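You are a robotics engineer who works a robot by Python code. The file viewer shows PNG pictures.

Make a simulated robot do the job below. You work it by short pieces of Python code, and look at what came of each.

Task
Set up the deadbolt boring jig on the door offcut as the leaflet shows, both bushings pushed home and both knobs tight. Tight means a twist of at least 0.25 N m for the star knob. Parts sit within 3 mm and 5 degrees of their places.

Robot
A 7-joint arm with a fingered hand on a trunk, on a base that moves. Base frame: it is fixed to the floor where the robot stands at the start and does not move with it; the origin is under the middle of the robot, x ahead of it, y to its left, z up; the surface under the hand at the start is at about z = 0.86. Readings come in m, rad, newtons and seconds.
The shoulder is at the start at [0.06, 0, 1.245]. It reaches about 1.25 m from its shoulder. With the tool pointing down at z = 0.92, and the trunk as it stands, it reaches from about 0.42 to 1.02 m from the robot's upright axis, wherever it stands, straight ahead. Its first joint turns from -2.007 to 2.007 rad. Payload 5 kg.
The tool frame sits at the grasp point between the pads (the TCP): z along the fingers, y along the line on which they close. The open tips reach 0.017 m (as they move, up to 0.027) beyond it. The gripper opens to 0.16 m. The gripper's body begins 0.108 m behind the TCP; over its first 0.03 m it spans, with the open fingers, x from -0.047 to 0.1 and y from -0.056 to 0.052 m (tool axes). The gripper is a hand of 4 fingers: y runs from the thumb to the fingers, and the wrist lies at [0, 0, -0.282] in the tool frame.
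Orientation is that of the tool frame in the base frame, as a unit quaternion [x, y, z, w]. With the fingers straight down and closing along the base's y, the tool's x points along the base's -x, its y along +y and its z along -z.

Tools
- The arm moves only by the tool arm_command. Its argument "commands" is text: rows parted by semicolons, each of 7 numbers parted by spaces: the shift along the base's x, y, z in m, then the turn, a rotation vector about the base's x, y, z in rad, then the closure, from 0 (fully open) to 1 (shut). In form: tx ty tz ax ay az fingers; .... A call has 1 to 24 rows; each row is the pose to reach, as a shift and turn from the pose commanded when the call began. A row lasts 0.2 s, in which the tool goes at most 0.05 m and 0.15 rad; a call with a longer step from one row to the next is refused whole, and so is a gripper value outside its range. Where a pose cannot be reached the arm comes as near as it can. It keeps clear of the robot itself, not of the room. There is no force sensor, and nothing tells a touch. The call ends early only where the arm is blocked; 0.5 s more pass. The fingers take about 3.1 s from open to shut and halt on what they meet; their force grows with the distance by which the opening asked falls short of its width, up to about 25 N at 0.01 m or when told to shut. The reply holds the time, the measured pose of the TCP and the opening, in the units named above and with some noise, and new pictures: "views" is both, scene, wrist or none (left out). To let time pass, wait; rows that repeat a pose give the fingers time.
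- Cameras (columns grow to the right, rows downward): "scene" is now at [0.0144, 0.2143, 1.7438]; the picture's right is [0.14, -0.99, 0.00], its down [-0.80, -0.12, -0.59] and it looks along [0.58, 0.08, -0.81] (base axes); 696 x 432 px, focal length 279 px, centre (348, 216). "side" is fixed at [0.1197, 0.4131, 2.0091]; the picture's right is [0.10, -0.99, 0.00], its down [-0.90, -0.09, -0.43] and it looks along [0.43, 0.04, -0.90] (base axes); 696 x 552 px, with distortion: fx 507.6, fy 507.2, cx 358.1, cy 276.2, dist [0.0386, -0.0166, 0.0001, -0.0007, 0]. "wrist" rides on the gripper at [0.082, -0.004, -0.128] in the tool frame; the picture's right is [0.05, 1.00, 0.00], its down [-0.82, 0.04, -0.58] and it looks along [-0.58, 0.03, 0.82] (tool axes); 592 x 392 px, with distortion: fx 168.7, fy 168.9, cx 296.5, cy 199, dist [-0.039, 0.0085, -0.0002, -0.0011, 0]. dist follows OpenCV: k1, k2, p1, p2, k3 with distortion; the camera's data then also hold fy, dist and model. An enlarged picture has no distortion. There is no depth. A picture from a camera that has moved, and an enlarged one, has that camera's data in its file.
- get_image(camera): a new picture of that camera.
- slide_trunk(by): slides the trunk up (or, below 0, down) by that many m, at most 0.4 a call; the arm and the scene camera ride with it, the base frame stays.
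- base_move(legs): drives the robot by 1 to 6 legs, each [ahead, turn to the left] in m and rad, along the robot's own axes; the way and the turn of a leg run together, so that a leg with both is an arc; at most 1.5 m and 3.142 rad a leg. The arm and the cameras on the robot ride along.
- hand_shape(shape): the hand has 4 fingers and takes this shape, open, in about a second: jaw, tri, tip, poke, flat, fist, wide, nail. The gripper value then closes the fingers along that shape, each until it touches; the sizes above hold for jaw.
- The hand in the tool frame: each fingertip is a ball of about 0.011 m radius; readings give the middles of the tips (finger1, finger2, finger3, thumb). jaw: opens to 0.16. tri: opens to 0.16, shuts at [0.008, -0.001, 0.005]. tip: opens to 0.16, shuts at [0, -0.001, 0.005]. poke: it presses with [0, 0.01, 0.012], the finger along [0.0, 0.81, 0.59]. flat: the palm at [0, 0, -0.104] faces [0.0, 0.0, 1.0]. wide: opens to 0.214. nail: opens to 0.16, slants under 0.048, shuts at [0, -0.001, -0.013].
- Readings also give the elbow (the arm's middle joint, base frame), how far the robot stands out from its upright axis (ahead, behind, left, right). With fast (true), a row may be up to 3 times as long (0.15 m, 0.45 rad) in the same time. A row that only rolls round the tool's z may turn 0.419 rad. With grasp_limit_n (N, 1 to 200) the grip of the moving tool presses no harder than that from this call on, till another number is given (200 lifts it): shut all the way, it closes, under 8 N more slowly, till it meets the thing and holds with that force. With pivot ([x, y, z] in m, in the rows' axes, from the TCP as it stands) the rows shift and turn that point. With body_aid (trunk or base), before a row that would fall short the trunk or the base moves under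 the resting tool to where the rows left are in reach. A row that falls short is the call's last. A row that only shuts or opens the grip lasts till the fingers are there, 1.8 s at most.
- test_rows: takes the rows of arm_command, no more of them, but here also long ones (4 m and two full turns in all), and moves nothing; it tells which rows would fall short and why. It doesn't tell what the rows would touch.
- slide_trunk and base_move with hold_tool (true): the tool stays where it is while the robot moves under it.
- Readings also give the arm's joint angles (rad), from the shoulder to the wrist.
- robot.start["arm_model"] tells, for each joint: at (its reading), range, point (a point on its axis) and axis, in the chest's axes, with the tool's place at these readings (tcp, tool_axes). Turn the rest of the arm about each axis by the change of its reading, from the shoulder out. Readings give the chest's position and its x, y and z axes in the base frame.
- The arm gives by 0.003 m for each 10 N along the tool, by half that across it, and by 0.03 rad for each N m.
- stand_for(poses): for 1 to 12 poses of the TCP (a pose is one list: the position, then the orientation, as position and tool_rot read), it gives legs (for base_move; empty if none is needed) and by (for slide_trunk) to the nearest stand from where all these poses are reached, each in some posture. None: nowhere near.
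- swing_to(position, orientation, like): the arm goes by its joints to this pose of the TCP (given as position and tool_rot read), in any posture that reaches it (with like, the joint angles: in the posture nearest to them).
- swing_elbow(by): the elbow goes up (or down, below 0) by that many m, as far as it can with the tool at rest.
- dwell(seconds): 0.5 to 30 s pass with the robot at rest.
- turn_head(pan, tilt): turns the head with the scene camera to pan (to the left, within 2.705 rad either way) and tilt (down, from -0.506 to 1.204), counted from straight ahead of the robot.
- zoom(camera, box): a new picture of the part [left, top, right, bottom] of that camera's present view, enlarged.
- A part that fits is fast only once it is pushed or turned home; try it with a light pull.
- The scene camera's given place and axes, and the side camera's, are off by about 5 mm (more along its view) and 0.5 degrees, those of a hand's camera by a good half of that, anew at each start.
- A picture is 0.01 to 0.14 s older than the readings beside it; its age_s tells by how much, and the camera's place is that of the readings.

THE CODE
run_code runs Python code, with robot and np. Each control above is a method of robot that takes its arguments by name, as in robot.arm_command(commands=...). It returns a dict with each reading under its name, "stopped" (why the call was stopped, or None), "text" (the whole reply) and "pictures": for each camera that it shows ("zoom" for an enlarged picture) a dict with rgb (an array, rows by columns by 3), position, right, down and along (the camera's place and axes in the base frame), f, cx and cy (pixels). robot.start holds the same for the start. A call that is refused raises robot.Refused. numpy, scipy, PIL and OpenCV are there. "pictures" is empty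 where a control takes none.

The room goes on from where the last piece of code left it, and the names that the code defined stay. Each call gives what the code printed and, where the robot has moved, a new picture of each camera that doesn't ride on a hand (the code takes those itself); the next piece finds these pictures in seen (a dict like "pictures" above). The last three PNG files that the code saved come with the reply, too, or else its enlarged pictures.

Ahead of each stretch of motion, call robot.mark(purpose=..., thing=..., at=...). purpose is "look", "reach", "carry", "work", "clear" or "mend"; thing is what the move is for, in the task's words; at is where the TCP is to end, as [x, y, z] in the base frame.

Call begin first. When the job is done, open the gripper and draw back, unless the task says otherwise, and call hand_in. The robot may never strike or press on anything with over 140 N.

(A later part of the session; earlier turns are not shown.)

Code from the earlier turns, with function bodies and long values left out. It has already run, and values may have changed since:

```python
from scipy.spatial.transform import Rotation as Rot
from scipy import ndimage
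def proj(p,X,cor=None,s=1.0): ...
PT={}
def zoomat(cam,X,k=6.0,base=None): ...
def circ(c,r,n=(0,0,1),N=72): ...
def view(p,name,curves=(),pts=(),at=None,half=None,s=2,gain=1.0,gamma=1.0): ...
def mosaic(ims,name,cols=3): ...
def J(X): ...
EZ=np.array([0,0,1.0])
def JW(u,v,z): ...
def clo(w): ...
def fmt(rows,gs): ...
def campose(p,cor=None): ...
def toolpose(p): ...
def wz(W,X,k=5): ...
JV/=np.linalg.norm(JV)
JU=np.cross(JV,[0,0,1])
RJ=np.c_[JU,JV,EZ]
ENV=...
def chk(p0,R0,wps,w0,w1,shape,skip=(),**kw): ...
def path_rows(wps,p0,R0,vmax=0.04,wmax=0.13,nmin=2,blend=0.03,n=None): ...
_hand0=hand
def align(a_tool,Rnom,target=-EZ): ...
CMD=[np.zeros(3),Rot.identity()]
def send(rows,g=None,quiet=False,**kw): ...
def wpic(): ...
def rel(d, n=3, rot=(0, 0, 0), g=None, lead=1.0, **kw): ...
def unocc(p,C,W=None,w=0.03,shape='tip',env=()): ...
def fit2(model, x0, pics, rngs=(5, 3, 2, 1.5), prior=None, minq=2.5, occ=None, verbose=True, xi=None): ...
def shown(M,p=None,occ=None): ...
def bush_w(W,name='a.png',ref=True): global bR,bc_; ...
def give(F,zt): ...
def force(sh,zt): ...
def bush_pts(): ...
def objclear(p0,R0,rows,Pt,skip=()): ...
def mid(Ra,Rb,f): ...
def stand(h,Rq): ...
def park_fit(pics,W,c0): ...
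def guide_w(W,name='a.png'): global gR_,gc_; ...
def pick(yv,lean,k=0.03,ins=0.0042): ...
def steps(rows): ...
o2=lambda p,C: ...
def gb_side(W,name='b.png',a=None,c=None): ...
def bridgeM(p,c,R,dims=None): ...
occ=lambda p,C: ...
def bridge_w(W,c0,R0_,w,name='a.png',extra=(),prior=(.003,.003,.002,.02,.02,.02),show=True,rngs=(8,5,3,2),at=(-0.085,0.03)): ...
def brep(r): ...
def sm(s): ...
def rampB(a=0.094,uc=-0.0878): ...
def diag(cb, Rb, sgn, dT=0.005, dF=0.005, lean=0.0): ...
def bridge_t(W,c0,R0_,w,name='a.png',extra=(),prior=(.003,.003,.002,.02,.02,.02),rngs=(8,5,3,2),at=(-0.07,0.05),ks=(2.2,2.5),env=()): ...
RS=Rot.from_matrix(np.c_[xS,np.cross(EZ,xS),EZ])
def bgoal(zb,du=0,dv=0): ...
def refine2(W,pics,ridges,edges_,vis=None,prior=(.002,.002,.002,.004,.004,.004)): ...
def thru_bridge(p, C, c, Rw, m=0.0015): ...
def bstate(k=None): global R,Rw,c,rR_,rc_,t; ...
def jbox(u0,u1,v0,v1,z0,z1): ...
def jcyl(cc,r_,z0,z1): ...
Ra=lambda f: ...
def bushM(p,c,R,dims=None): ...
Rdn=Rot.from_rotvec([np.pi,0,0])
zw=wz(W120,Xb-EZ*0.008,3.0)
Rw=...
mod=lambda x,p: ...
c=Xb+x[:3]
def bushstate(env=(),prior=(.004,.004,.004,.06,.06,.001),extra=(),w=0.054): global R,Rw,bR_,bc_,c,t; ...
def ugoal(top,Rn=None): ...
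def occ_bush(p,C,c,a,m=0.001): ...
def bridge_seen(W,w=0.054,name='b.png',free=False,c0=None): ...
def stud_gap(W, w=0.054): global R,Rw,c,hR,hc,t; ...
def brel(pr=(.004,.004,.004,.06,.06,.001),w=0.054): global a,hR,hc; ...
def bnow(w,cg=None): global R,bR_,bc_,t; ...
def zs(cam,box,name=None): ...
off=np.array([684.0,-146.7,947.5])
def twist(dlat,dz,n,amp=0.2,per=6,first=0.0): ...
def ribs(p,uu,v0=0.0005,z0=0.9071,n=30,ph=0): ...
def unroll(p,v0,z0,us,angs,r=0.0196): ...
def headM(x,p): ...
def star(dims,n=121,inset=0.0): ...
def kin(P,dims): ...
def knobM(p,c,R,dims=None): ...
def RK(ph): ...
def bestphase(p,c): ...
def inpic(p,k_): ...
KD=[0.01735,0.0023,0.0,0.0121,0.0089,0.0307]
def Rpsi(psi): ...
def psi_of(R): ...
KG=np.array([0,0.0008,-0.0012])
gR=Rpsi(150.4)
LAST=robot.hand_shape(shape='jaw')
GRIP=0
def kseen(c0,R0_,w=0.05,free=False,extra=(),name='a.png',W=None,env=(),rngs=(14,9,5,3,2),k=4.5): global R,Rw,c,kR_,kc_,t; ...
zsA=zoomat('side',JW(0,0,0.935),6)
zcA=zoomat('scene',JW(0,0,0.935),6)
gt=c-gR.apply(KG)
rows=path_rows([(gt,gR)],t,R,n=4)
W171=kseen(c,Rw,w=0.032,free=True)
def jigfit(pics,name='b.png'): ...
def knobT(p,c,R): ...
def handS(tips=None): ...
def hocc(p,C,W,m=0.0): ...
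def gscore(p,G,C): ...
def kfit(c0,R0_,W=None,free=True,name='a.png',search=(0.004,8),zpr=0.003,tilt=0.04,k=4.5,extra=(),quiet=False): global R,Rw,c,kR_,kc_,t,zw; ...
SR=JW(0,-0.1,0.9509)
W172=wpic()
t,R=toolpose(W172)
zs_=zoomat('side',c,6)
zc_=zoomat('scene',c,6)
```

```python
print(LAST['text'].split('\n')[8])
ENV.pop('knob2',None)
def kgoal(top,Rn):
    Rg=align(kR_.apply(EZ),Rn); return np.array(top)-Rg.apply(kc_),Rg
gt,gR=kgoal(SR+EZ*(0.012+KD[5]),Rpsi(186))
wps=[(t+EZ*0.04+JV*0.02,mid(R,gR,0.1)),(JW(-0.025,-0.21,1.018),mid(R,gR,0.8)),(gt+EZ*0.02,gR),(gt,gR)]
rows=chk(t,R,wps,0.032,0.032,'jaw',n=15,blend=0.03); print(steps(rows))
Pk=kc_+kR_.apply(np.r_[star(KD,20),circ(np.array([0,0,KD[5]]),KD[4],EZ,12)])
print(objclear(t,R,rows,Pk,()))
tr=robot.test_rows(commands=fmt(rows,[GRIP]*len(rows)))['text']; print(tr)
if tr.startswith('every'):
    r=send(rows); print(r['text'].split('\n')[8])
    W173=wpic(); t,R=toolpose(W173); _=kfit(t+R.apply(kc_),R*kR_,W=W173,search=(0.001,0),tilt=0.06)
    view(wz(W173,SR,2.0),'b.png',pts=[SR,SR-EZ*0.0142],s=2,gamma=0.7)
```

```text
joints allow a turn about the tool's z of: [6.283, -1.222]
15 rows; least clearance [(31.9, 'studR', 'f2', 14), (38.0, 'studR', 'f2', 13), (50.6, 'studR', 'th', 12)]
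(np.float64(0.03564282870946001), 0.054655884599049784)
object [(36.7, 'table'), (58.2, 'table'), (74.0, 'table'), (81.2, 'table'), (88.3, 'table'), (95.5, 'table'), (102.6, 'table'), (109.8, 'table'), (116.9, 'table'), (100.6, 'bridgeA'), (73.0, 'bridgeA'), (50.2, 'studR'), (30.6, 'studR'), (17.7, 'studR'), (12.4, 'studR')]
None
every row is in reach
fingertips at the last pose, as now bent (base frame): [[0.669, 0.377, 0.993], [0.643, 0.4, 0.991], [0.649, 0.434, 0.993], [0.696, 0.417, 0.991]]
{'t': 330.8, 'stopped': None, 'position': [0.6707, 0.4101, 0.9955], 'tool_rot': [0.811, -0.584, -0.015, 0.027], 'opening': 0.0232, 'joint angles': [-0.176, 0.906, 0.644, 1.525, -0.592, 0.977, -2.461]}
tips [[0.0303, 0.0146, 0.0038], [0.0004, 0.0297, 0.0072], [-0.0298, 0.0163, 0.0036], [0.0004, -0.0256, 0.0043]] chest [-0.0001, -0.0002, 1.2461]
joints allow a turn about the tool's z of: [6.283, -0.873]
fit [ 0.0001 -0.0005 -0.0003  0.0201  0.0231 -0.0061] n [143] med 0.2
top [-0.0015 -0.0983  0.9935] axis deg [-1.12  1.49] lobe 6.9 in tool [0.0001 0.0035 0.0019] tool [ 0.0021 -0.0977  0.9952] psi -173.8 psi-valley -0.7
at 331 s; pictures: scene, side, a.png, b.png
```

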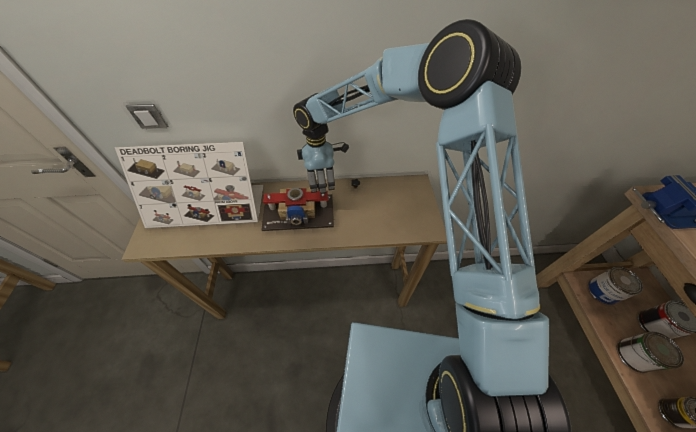

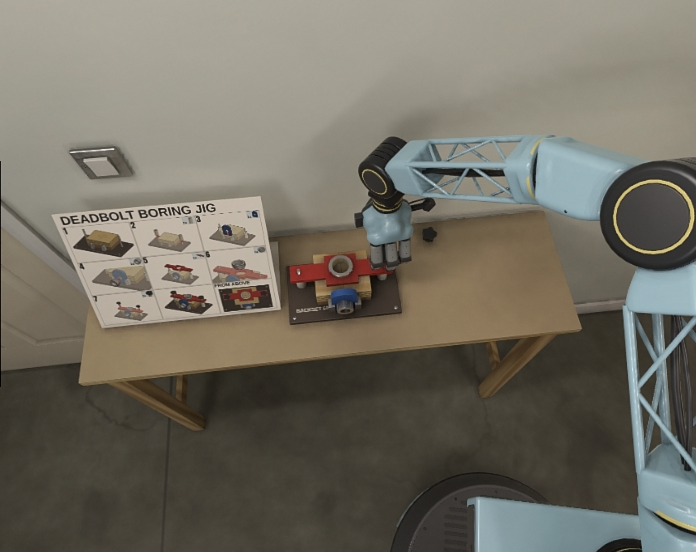

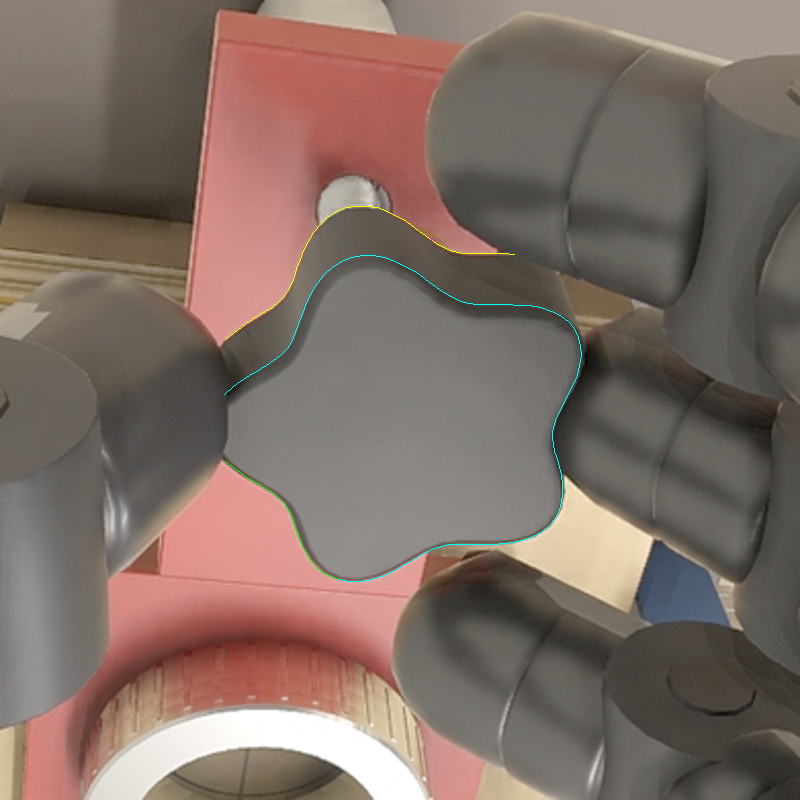

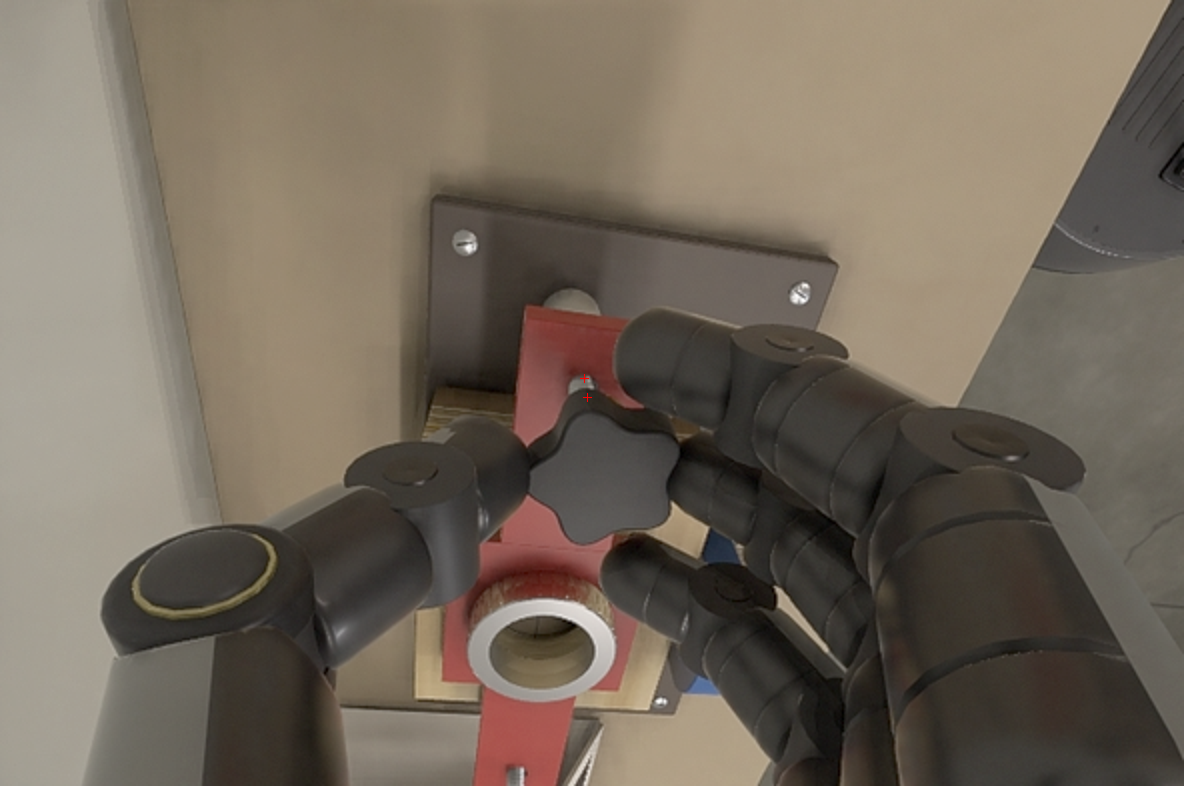

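```python
cB=JW(-0.00072,0.00098,0.93676); RB=Rot.from_rotvec(-EZ*0.00054)*RS; cBu=JW(-0.0006,0.0014,0.9528)
def occ_knob(p,C,c,Rw):
    o,_=campose(p); U=o-C; U/=np.linalg.norm(U,axis=1)[:,None]; s=np.arange(0.001,0.12,0.001)
    P=(C[:,None]+U[:,None]*s[None,:,None]).reshape(-1,3); Pl=Rw.inv().apply(P-c).reshape(len(C),-1,3)
    big=list(KD); big[0]+=0.0015
    return ~(kin(Pl,big)|((np.hypot(Pl[...,0],Pl[...,1])<KD[4]+0.001)&(Pl[...,2]>0)&(Pl[...,2]<KD[5]+0.001))).any(1)
OTHER=[]
def jref(W,S,name='b.png',knob=True):
    pics=[wz(W,S-EZ*0.02,3.2),wz(W,(S+cBu)/2-EZ*0.01,3.0)]
    def statics(p):
        M=bridgeM(p,cB,RB)+bushM(p,cBu,Rdn)
        for k_ in('scrBR','scrFR','scrFL'): M.append((circ(np.array(PT[k_]),0.0042,EZ,30),np.ones(31,bool)[:len(circ(np.array(PT[k_]),0.0042,EZ,30))]))
        return M
    ST={id(p):statics(p) for p in pics}; nb=len(bridgeM(pics[0],cB,RB))
    for p in pics:
        M=[]
        for i,(C,mk) in enumerate(ST[id(p)]):
            uv=proj(p,C); H_,W_=p['rgb'].shape[:2]; ok=mk&(uv[:,0]>12)&(uv[:,0]<W_-12)&(uv[:,1]>12)&(uv[:,1]<H_-12)&hocc(p,C,W,0.002)
            if knob: ok&=occ_knob(p,C,c,Rw)
            for cc,RR in OTHER: ok&=occ_knob(p,C,cc,RR)
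            if i<nb: ok&=occ_bush(p,C,cBu,-EZ)&unocc(p,C,None,env=('guide','studL','studR'))
            if i>=len(ST[id(p)])-3: ok&=unocc(p,C,None,env=('guide','bridgeA','bridgeB','block','spR','spL'))
            M.append((C,ok))
        ST[id(p)]=M
    mod=lambda x,p:[(S+x[:3]+Rot.from_rotvec(x[3:]).apply(C-S),mk) for C,mk in ST[id(p)]]
    x=fit2(mod,np.zeros(6),pics,rngs=(12,8,5,3,2),prior=[.002]*3+[.003]*3,verbose=False)
    print('jig seen off by',np.round(x[:3]@RJ*1000,2),np.round(np.degrees(x[3:]@RJ),2))
    if name: mosaic([view(p,None,shown(mod(x,p)),s=920/p['rgb'].shape[1],gamma=0.7) for p in pics],name,2)
    return S+x[:3]
def ksil(W,tilt=0.06,name='a.png'):
    global c,Rw,kc_,kR_
    c1,R1=c,Rw
    def mod(x,p):
        cc=c1+x[:3]; RR=Rot.from_rotvec(x[3:6])*R1; M=knobM(p,cc,RR)
        S=star(KD,inset=0.0006+x[6]); near=~ndimage.binary_dilation(M[0][1],iterations=4)
        return M+[(cc+RR.apply(S),near)]
    occ=lambda p,C:hocc(p,C,W,0.001)
    x=fit2(mod,np.zeros(7),[zw],rngs=(5,4,3,2),prior=(.003,.003,.003,tilt,tilt,.1,.0005),occ=occ,minq=1.2)
    c=c1+x[:3]; Rw=Rot.from_rotvec(x[3:6])*R1; kc_=R.inv().apply(c-t); kR_=R.inv()*Rw; a=Rw.apply(EZ); xx=Rw.apply([1,0,0]); ph=np.degrees(np.arctan2(xx@JV,xx@JU))
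    print('top',np.round(J(c),4),'axis deg',np.round(np.degrees([a@JU,a@JV]),2),'lobe',round(ph%72,1),'in tool',np.round(kc_,4),'psi',round(psi_of(R),1),'psi-valley',round((psi_of(R)-ph)%72-36,1))
    h=0.04*zw['f']/np.linalg.norm(c-campose(zw)[0]); 
    if name: view(zw,name,shown(mod(x,zw),zw,occ),at=c+a*0.006,half=h,s=400/h,gamma=0.6)
ksil(W173)
Sa=jref(W173,SR); a=Rw.apply(EZ); print('boss end - stud top',np.round((c+a*KD[5]-Sa)@RJ*1000,2))
```

```text
fit [-0.0001  0.0002 -0.0004 -0.003  -0.0052  0.0001  0.0008] n [139] med 0.22
top [-0.0016 -0.098   0.9931] axis deg [-0.86  1.26] lobe 7.0 in tool [-0.0001  0.0036  0.0023] psi -173.8 psi-valley -0.7
jig seen off by [0.83 2.57 0.95] [-0.19 -0.09  0.02]
boss end - stud top [-2.87  0.07 10.58]
at 331 s; pictures: a.png, b.png
```

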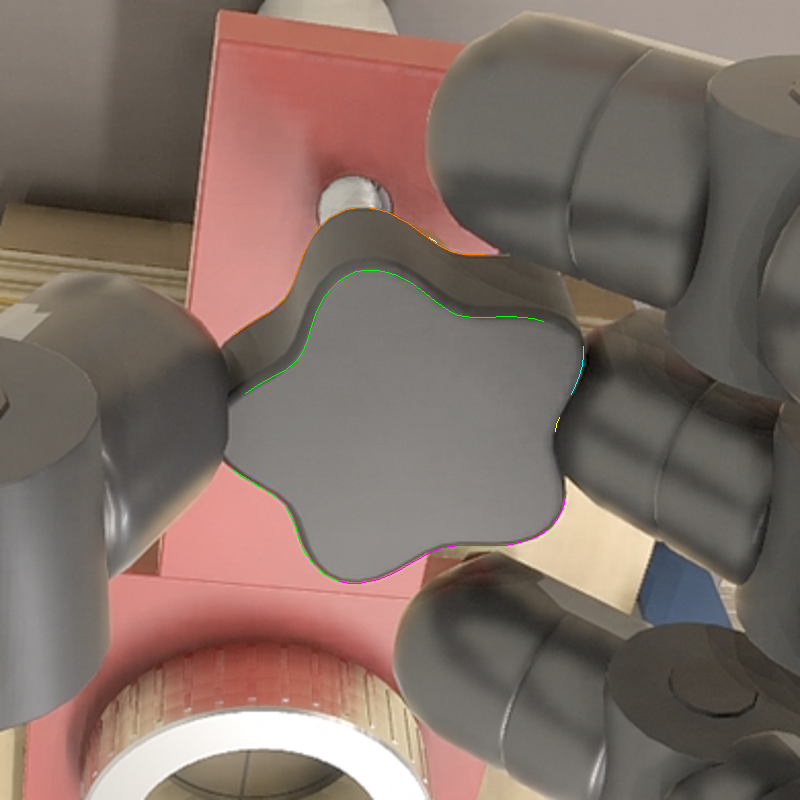

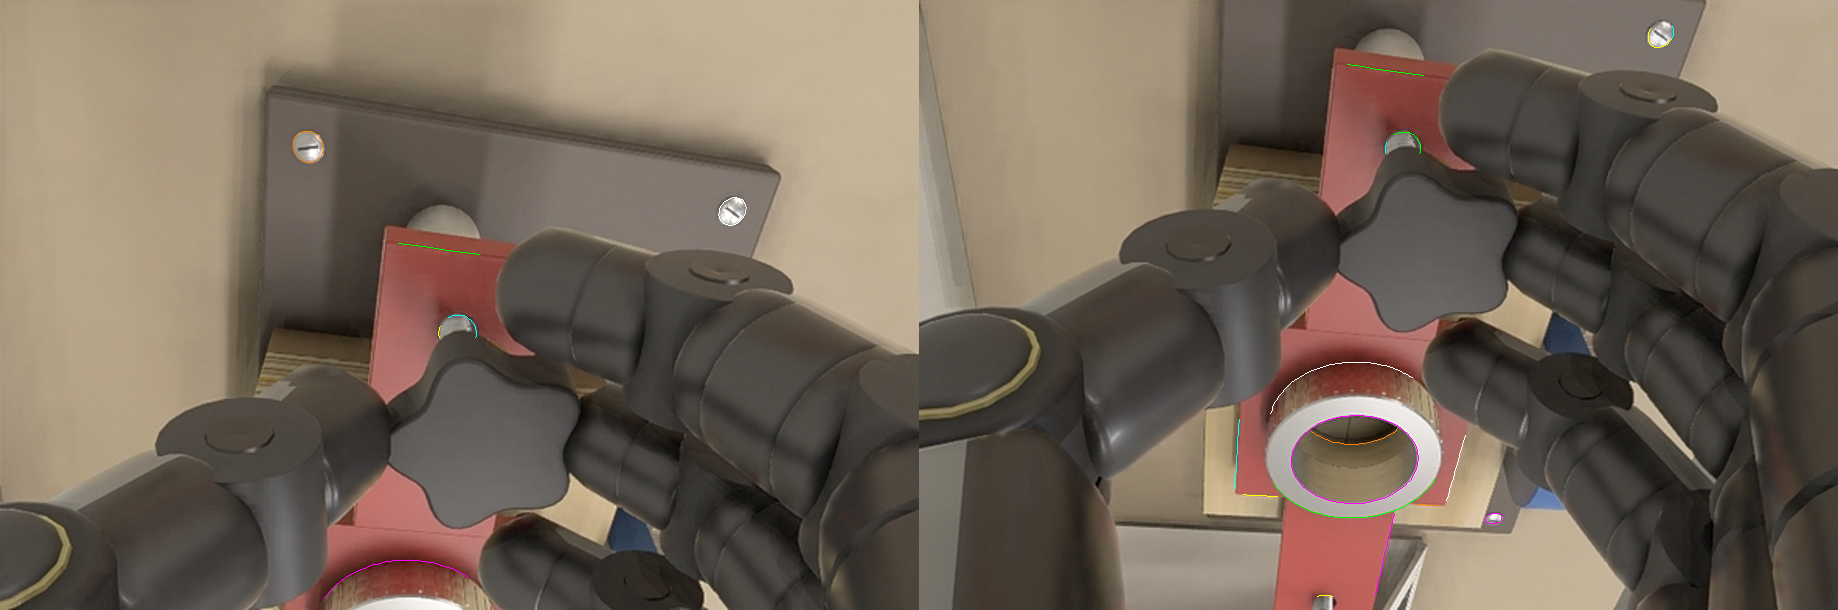

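```python
def kstate(S,search=(0.001,0),tilt=0.06,ext=False):
    global t,R,Sa
    W=wpic(); t,R=toolpose(W); kfit(t+R.apply(kc_),R*kR_,W=W,search=search,tilt=tilt,name=None,quiet=True); ksil(W,tilt)
    Sa=jref(W,S); a=Rw.apply(EZ); print('boss end - stud top',np.round((c+a*KD[5]-Sa)@RJ*1000,2),'short',np.round((J(CMD[0])-J(np.array(LAST['position'])))*1000+off,1))
    if ext:
        zs_=zoomat('side',S,6); zc_=zoomat('scene',S,6); cc=c-(Sa-S)
        mosaic([view(p,None,shown(knobM(p,cc,Rw))[2:],pts=[S],at=S+EZ*0.005,half=h_,s=400/h_,gamma=0.6) for p,h_ in((zs_,130),(zc_,80))],'c.png',2)
    return W
gt,gR=kgoal(Sa+EZ*(0.002+KD[5]),R); gR=mid(R,gR,0.7); gt=Sa+EZ*0.002-gR.apply(kc_+kR_.apply(EZ)*KD[5])
print((gt-t)@RJ*1000)
r=rel(gt-t,n=4,rot=(gR*R.inv()).as_rotvec(),lead=1.5)
W174=kstate(SR,ext=True)
```

```text
[ 2.5282  0.4352 -8.5375]
{'t': 332.0, 'stopped': None, 'position': [0.6752, 0.4107, 0.9875], 'tool_rot': [0.81, -0.586, -0.003, 0.027], 'opening': 0.0232, 'joint angles': [-0.195, 0.911, 0.625, 1.522, -0.613, 0.969, -2.442]}
tips [[0.0303, 0.0146, 0.0038], [0.0004, 0.0297, 0.0072], [-0.0298, 0.0163, 0.0036], [0.0004, -0.0256, 0.0043]] chest [-0.0, -0.0003, 1.2461]
top [ 0.0036 -0.1003  0.9852] axis deg [-0.26  0.64] lobe 6.8 in tool [0.0001 0.0035 0.0021] tool [ 0.0072 -0.0998  0.9871] psi -174.0 psi-valley -0.7
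fit [-0.0001  0.0002 -0.0003 -0.0066 -0.007   0.0009  0.0007] n [139] med 0.19
top [ 0.0035 -0.1001  0.9849] axis deg [0.05 0.19] lobe 6.8 in tool [-0.0002  0.0036  0.0023] psi -174.0 psi-valley -0.8
jig seen off by [2.01 0.26 0.54] [-0.14  0.02 -0.04]
boss end - stud top [ 1.54 -0.31  2.75] short [ 0.3  0.3 -0.2]
at 332 s; pictures: scene, side, a.png, b.png, c.png
```

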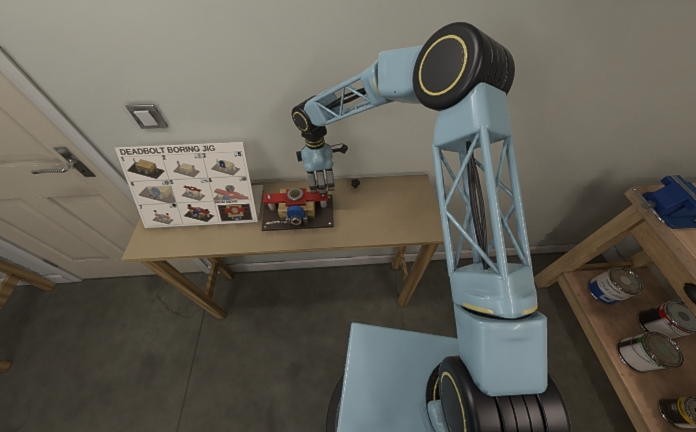

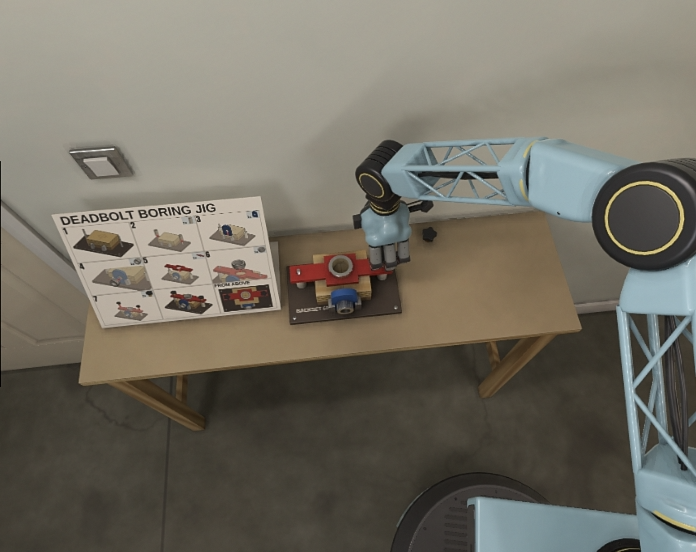

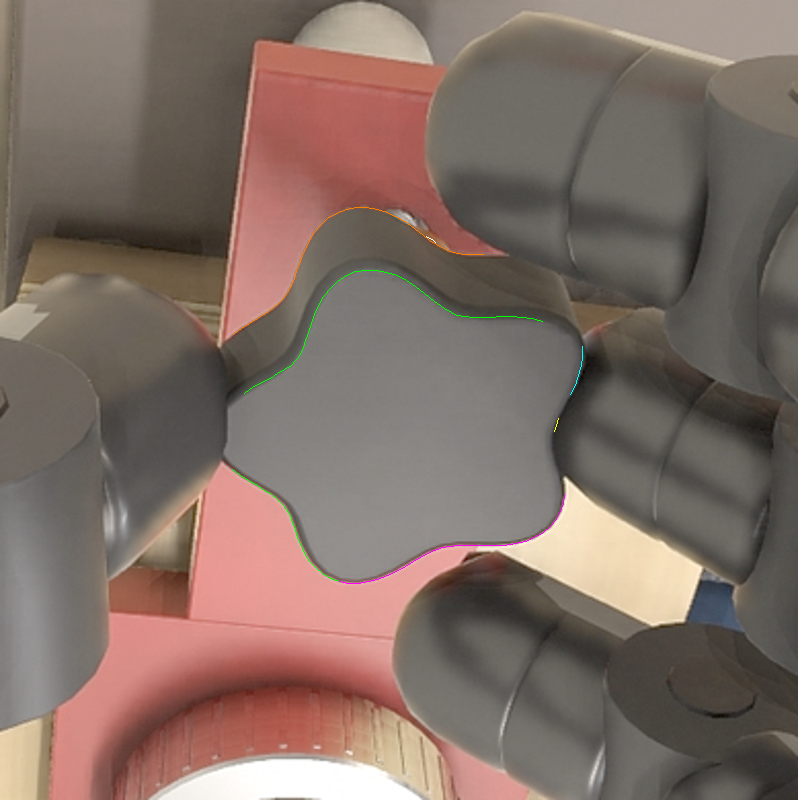

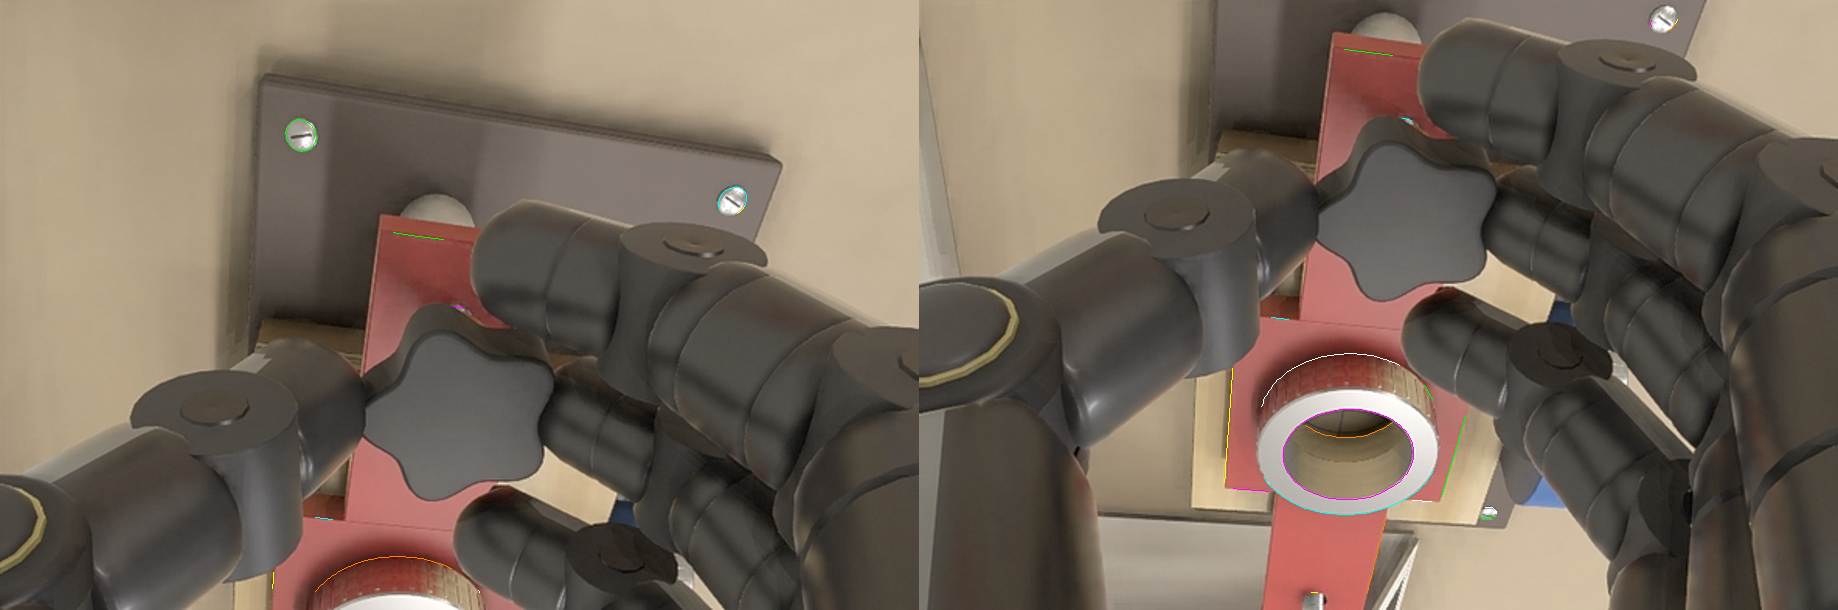

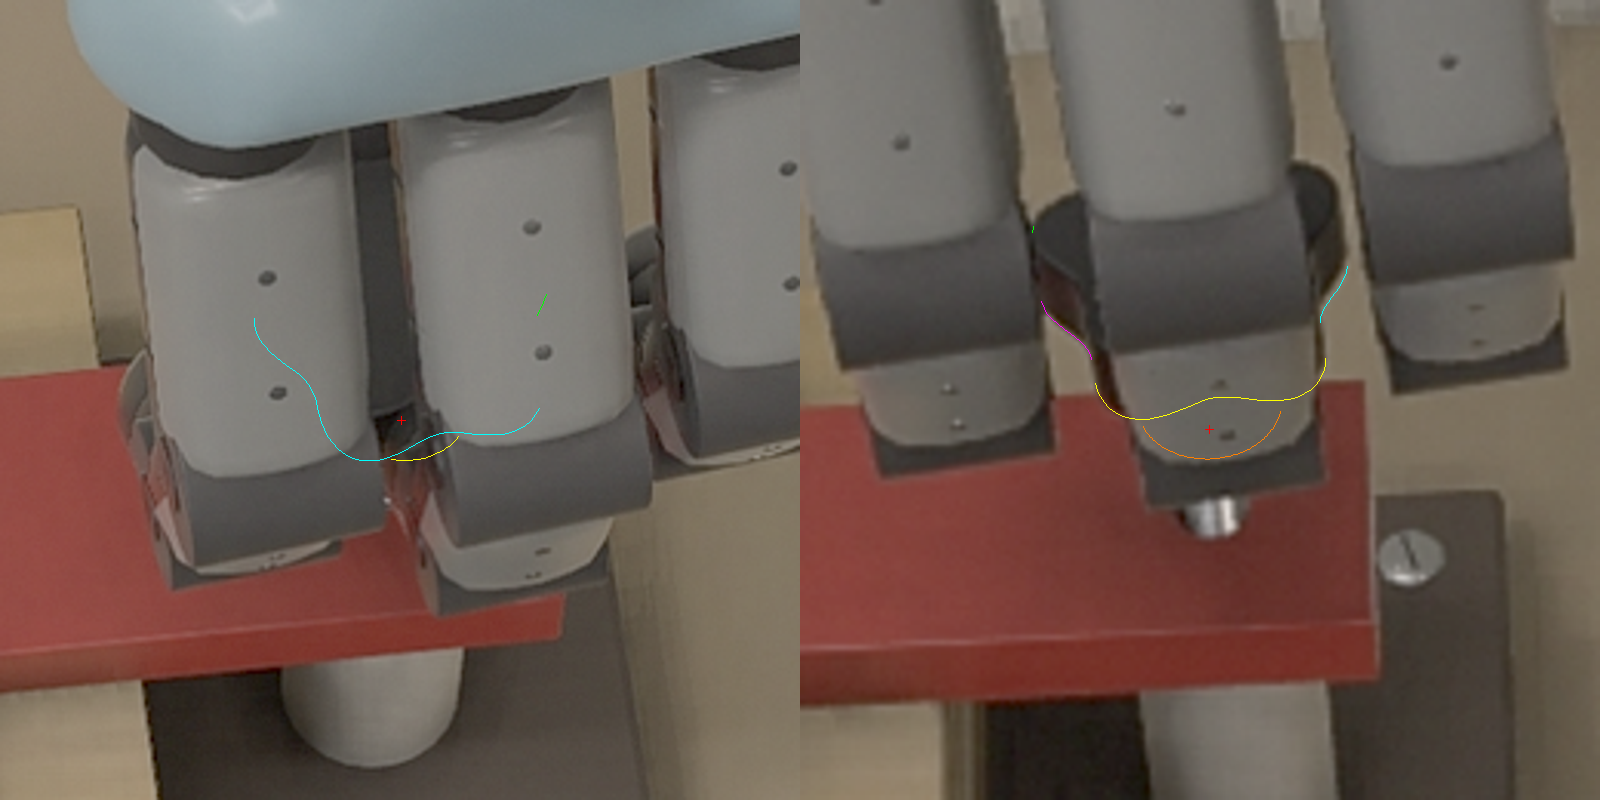

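```python
dl=-0.0013*JU+0.0003*JV
rows=[np.r_[dl+EZ*z_,0,0,0] for z_ in (0,-0.0012,-0.003,-0.005,-0.0065)]
r=send(rows)
W175=kstate(SR,search=(0.0015,0),ext=True)
```

```text
{'t': 333.4, 'stopped': None, 'position': [0.6742, 0.412, 0.9809], 'tool_rot': [0.811, -0.584, -0.003, 0.027], 'opening': 0.0232, 'joint angles': [-0.199, 0.918, 0.62, 1.525, -0.618, 0.958, -2.436]}
tips [[0.0303, 0.0146, 0.0038], [0.0004, 0.0297, 0.0072], [-0.0298, 0.0163, 0.0036], [0.0004, -0.0256, 0.0043]] chest [-0.0, -0.0003, 1.2461]
top [ 0.0009 -0.0983  0.979 ] axis deg [-0.19  0.54] lobe 6.9 in tool [0.     0.0035 0.0021] tool [ 0.0045 -0.0979  0.981 ] psi -173.8 psi-valley -0.8
fit [-0.0001  0.0002 -0.0003 -0.0045 -0.0036  0.002   0.0008] n [140] med 0.2
top [ 0.0008 -0.0982  0.9787] axis deg [-0.05  0.25] lobe 7.1 in tool [-0.0001  0.0036  0.0024] psi -173.8 psi-valley -0.9
jig seen off by [0.39 1.01 1.07] [-0.06 -0.03  0.09]
boss end - stud top [ 0.38  0.95 -3.93] short [-0.3 -0.9 -0.1]
at 333 s; pictures: scene, side, a.png, b.png, c.png
```

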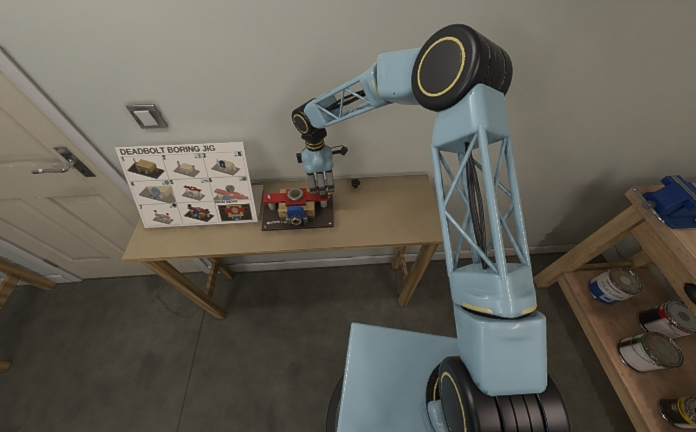

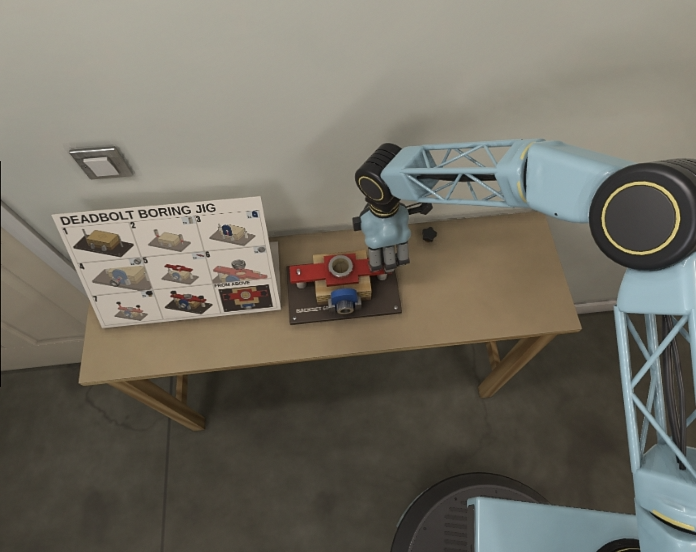

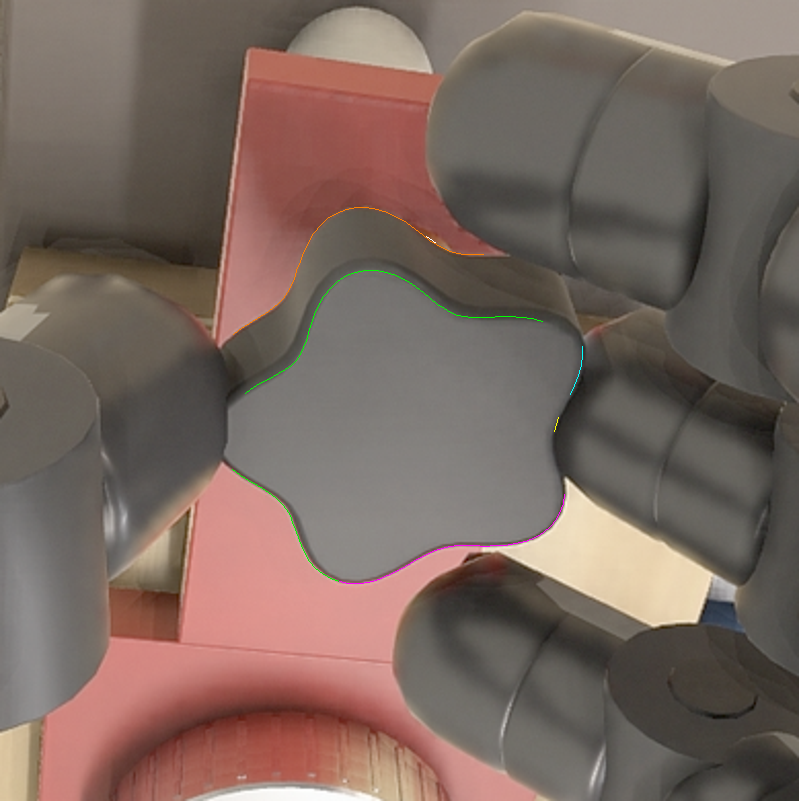

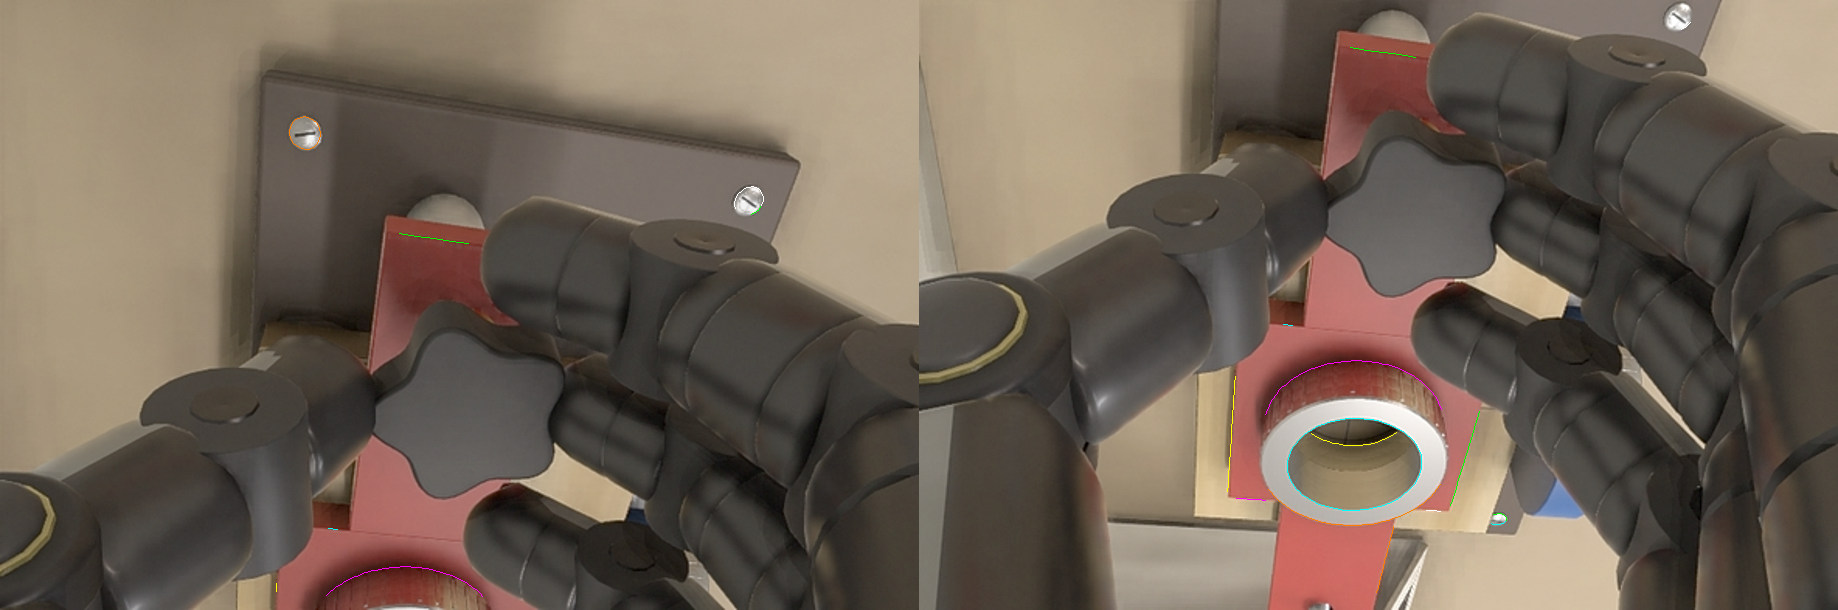

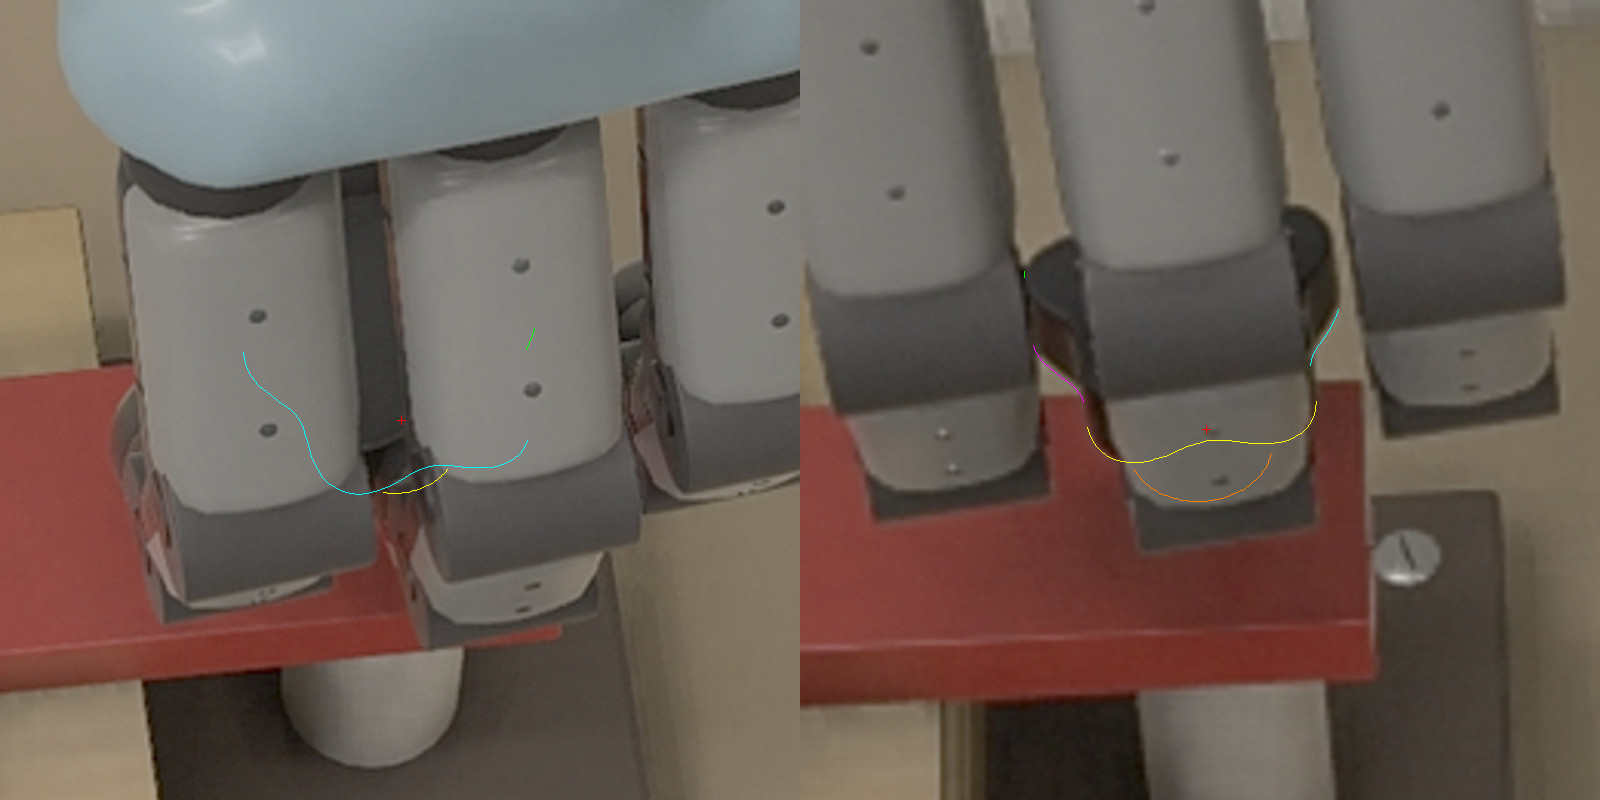

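```python
dl=-0.0002*JU-0.0006*JV
rows=[np.r_[dl+EZ*z_,0,0,0] for z_ in (-0.001,-0.0025,-0.004,-0.005)]
r=send(rows)
W176=kstate(SR,search=(0.0015,0))
```

```text
{'t': 334.5, 'stopped': None, 'position': [0.6733, 0.4119, 0.9738], 'tool_rot': [0.811, -0.584, -0.003, 0.027], 'opening': 0.0231, 'joint angles': [-0.199, 0.925, 0.616, 1.527, -0.621, 0.951, -2.436]}
tips [[0.0303, 0.0146, 0.0038], [0.0004, 0.0297, 0.0072], [-0.0298, 0.0163, 0.0036], [0.0004, -0.0256, 0.0043]] chest [-0.0003, -0.0003, 1.2461]
top [ 0.001  -0.1007  0.9731] axis deg [-0.54  2.16] lobe 6.9 in tool [0.0002 0.0036 0.0018] tool [ 0.0046 -0.1     0.9748] psi -173.9 psi-valley -0.8
fit [-0.0001  0.0002 -0.0003 -0.0068 -0.001   0.0033  0.0008] n [138] med 0.22
top [ 0.001  -0.1005  0.9728] axis deg [-0.58  1.76] lobe 7.1 in tool [0.     0.0036 0.0021] psi -173.9 psi-valley -1.0
jig seen off by [ 0.85 -0.32  0.25] [-0.09  0.01 -0.06]
boss end - stud top [-0.17  0.75 -9.01] short [ 0.4 -1.6  2. ]
at 334 s; pictures: scene, side, a.png, b.png
```

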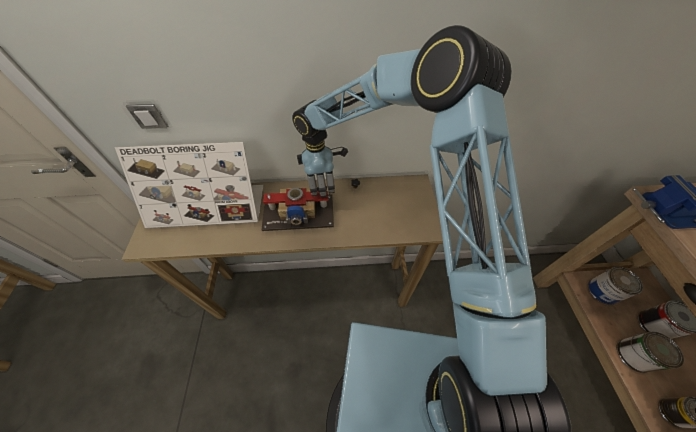

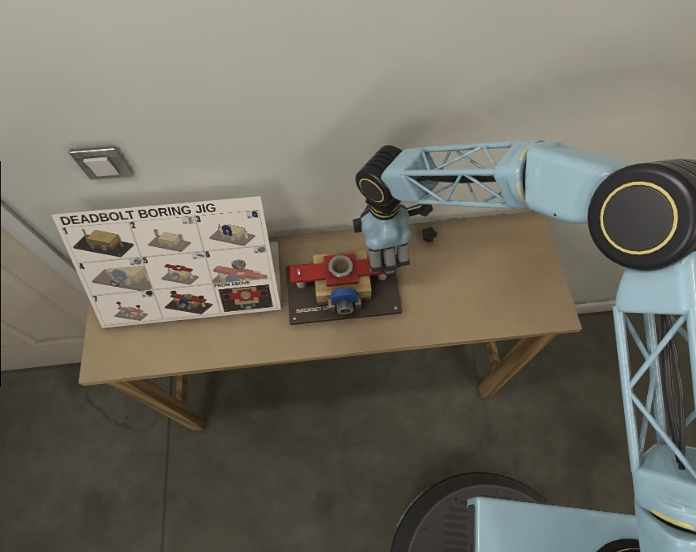

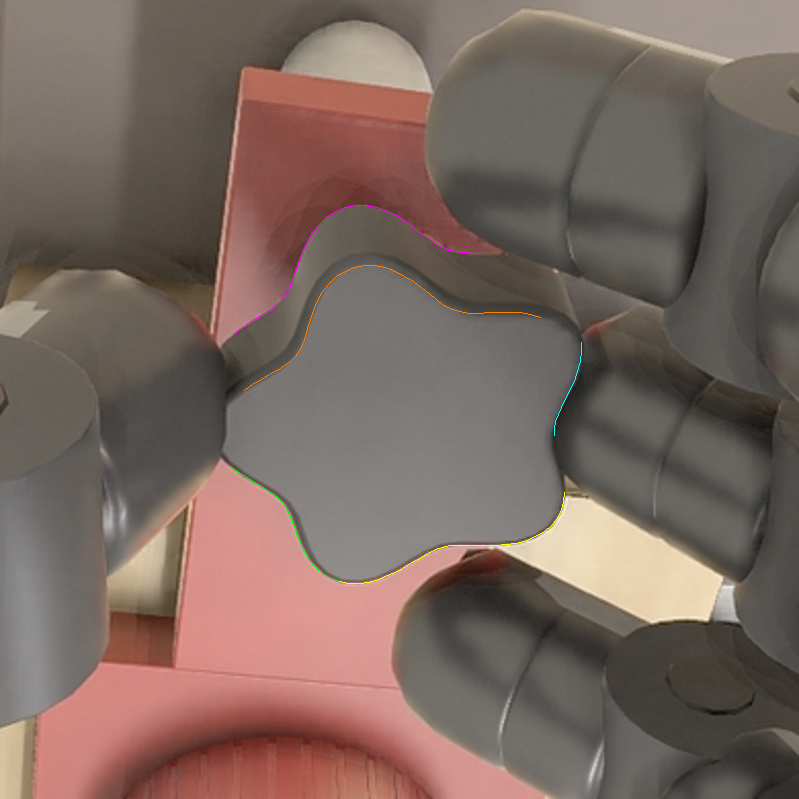

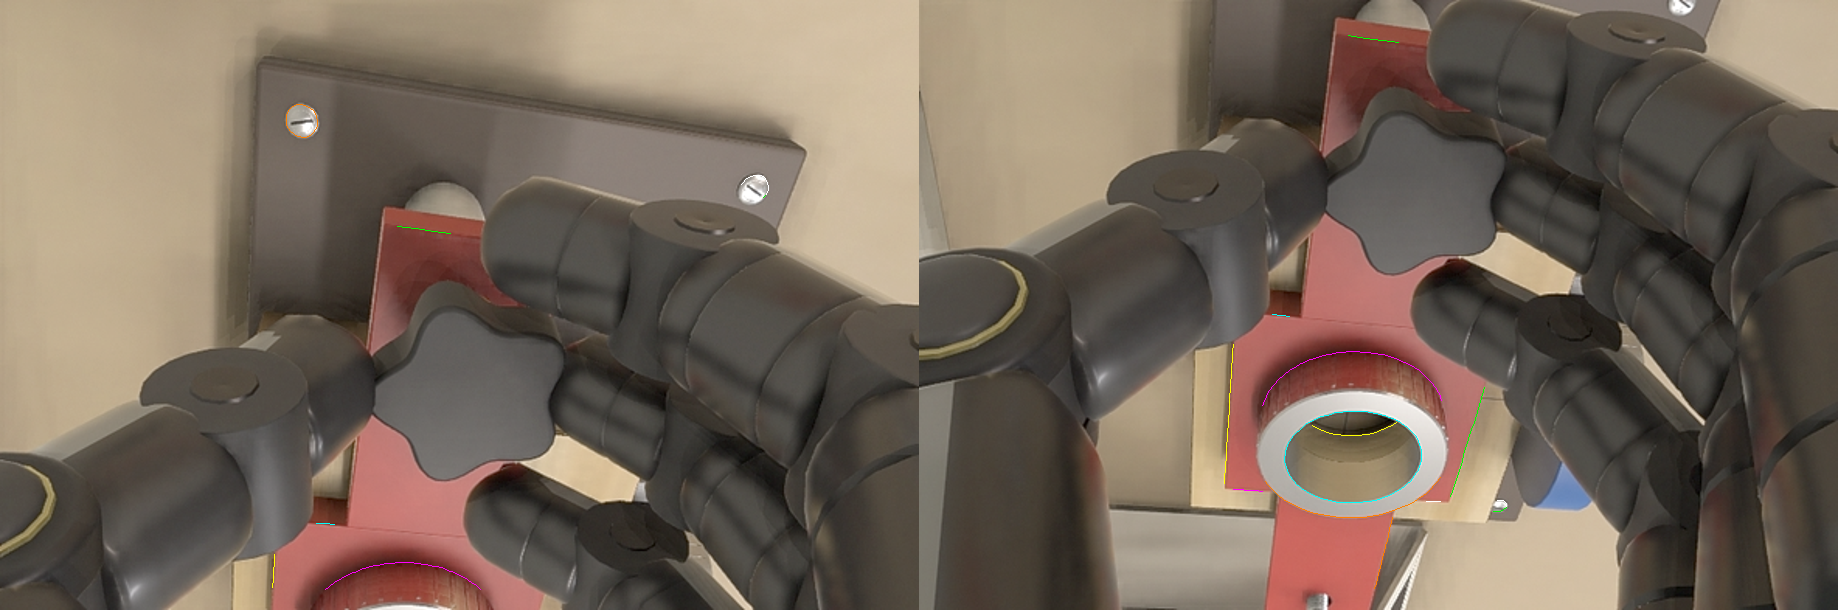

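```python
r=rel([0,0,-0.0025],n=2)
W177=kstate(SR,search=(0.0015,0))
```

```text
{'t': 335.1, 'stopped': None, 'position': [0.6732, 0.412, 0.9735], 'tool_rot': [0.81, -0.586, -0.003, 0.027], 'opening': 0.0232, 'joint angles': [-0.201, 0.925, 0.616, 1.527, -0.621, 0.949, -2.435]}
tips [[0.0303, 0.0146, 0.0038], [-0.0005, 0.0293, 0.0071], [-0.0298, 0.0163, 0.0036], [0.0004, -0.0256, 0.0043]] chest [-0.0004, -0.0004, 1.2461]
top [ 0.001  -0.1007  0.9732] axis deg [-0.5   2.13] lobe 6.9 in tool [0.0003 0.0036 0.0013] tool [ 0.0047 -0.1     0.9744] psi -174.0 psi-valley -0.9
fit [-0.0001  0.0002 -0.0003 -0.0081 -0.0014  0.0029  0.0008] n [134] med 0.22
top [ 0.001  -0.1005  0.9729] axis deg [-0.53  1.66] lobe 7.1 in tool [0.0001 0.0036 0.0017] psi -174.0 psi-valley -1.0
jig seen off by [ 0.85 -0.34  0.3 ] [-0.08 -0.   -0.07]
boss end - stud top [-0.16  0.73 -9.01] short [ 0.5 -1.7 -0.2]
at 335 s; pictures: scene, side, a.png, b.png
```

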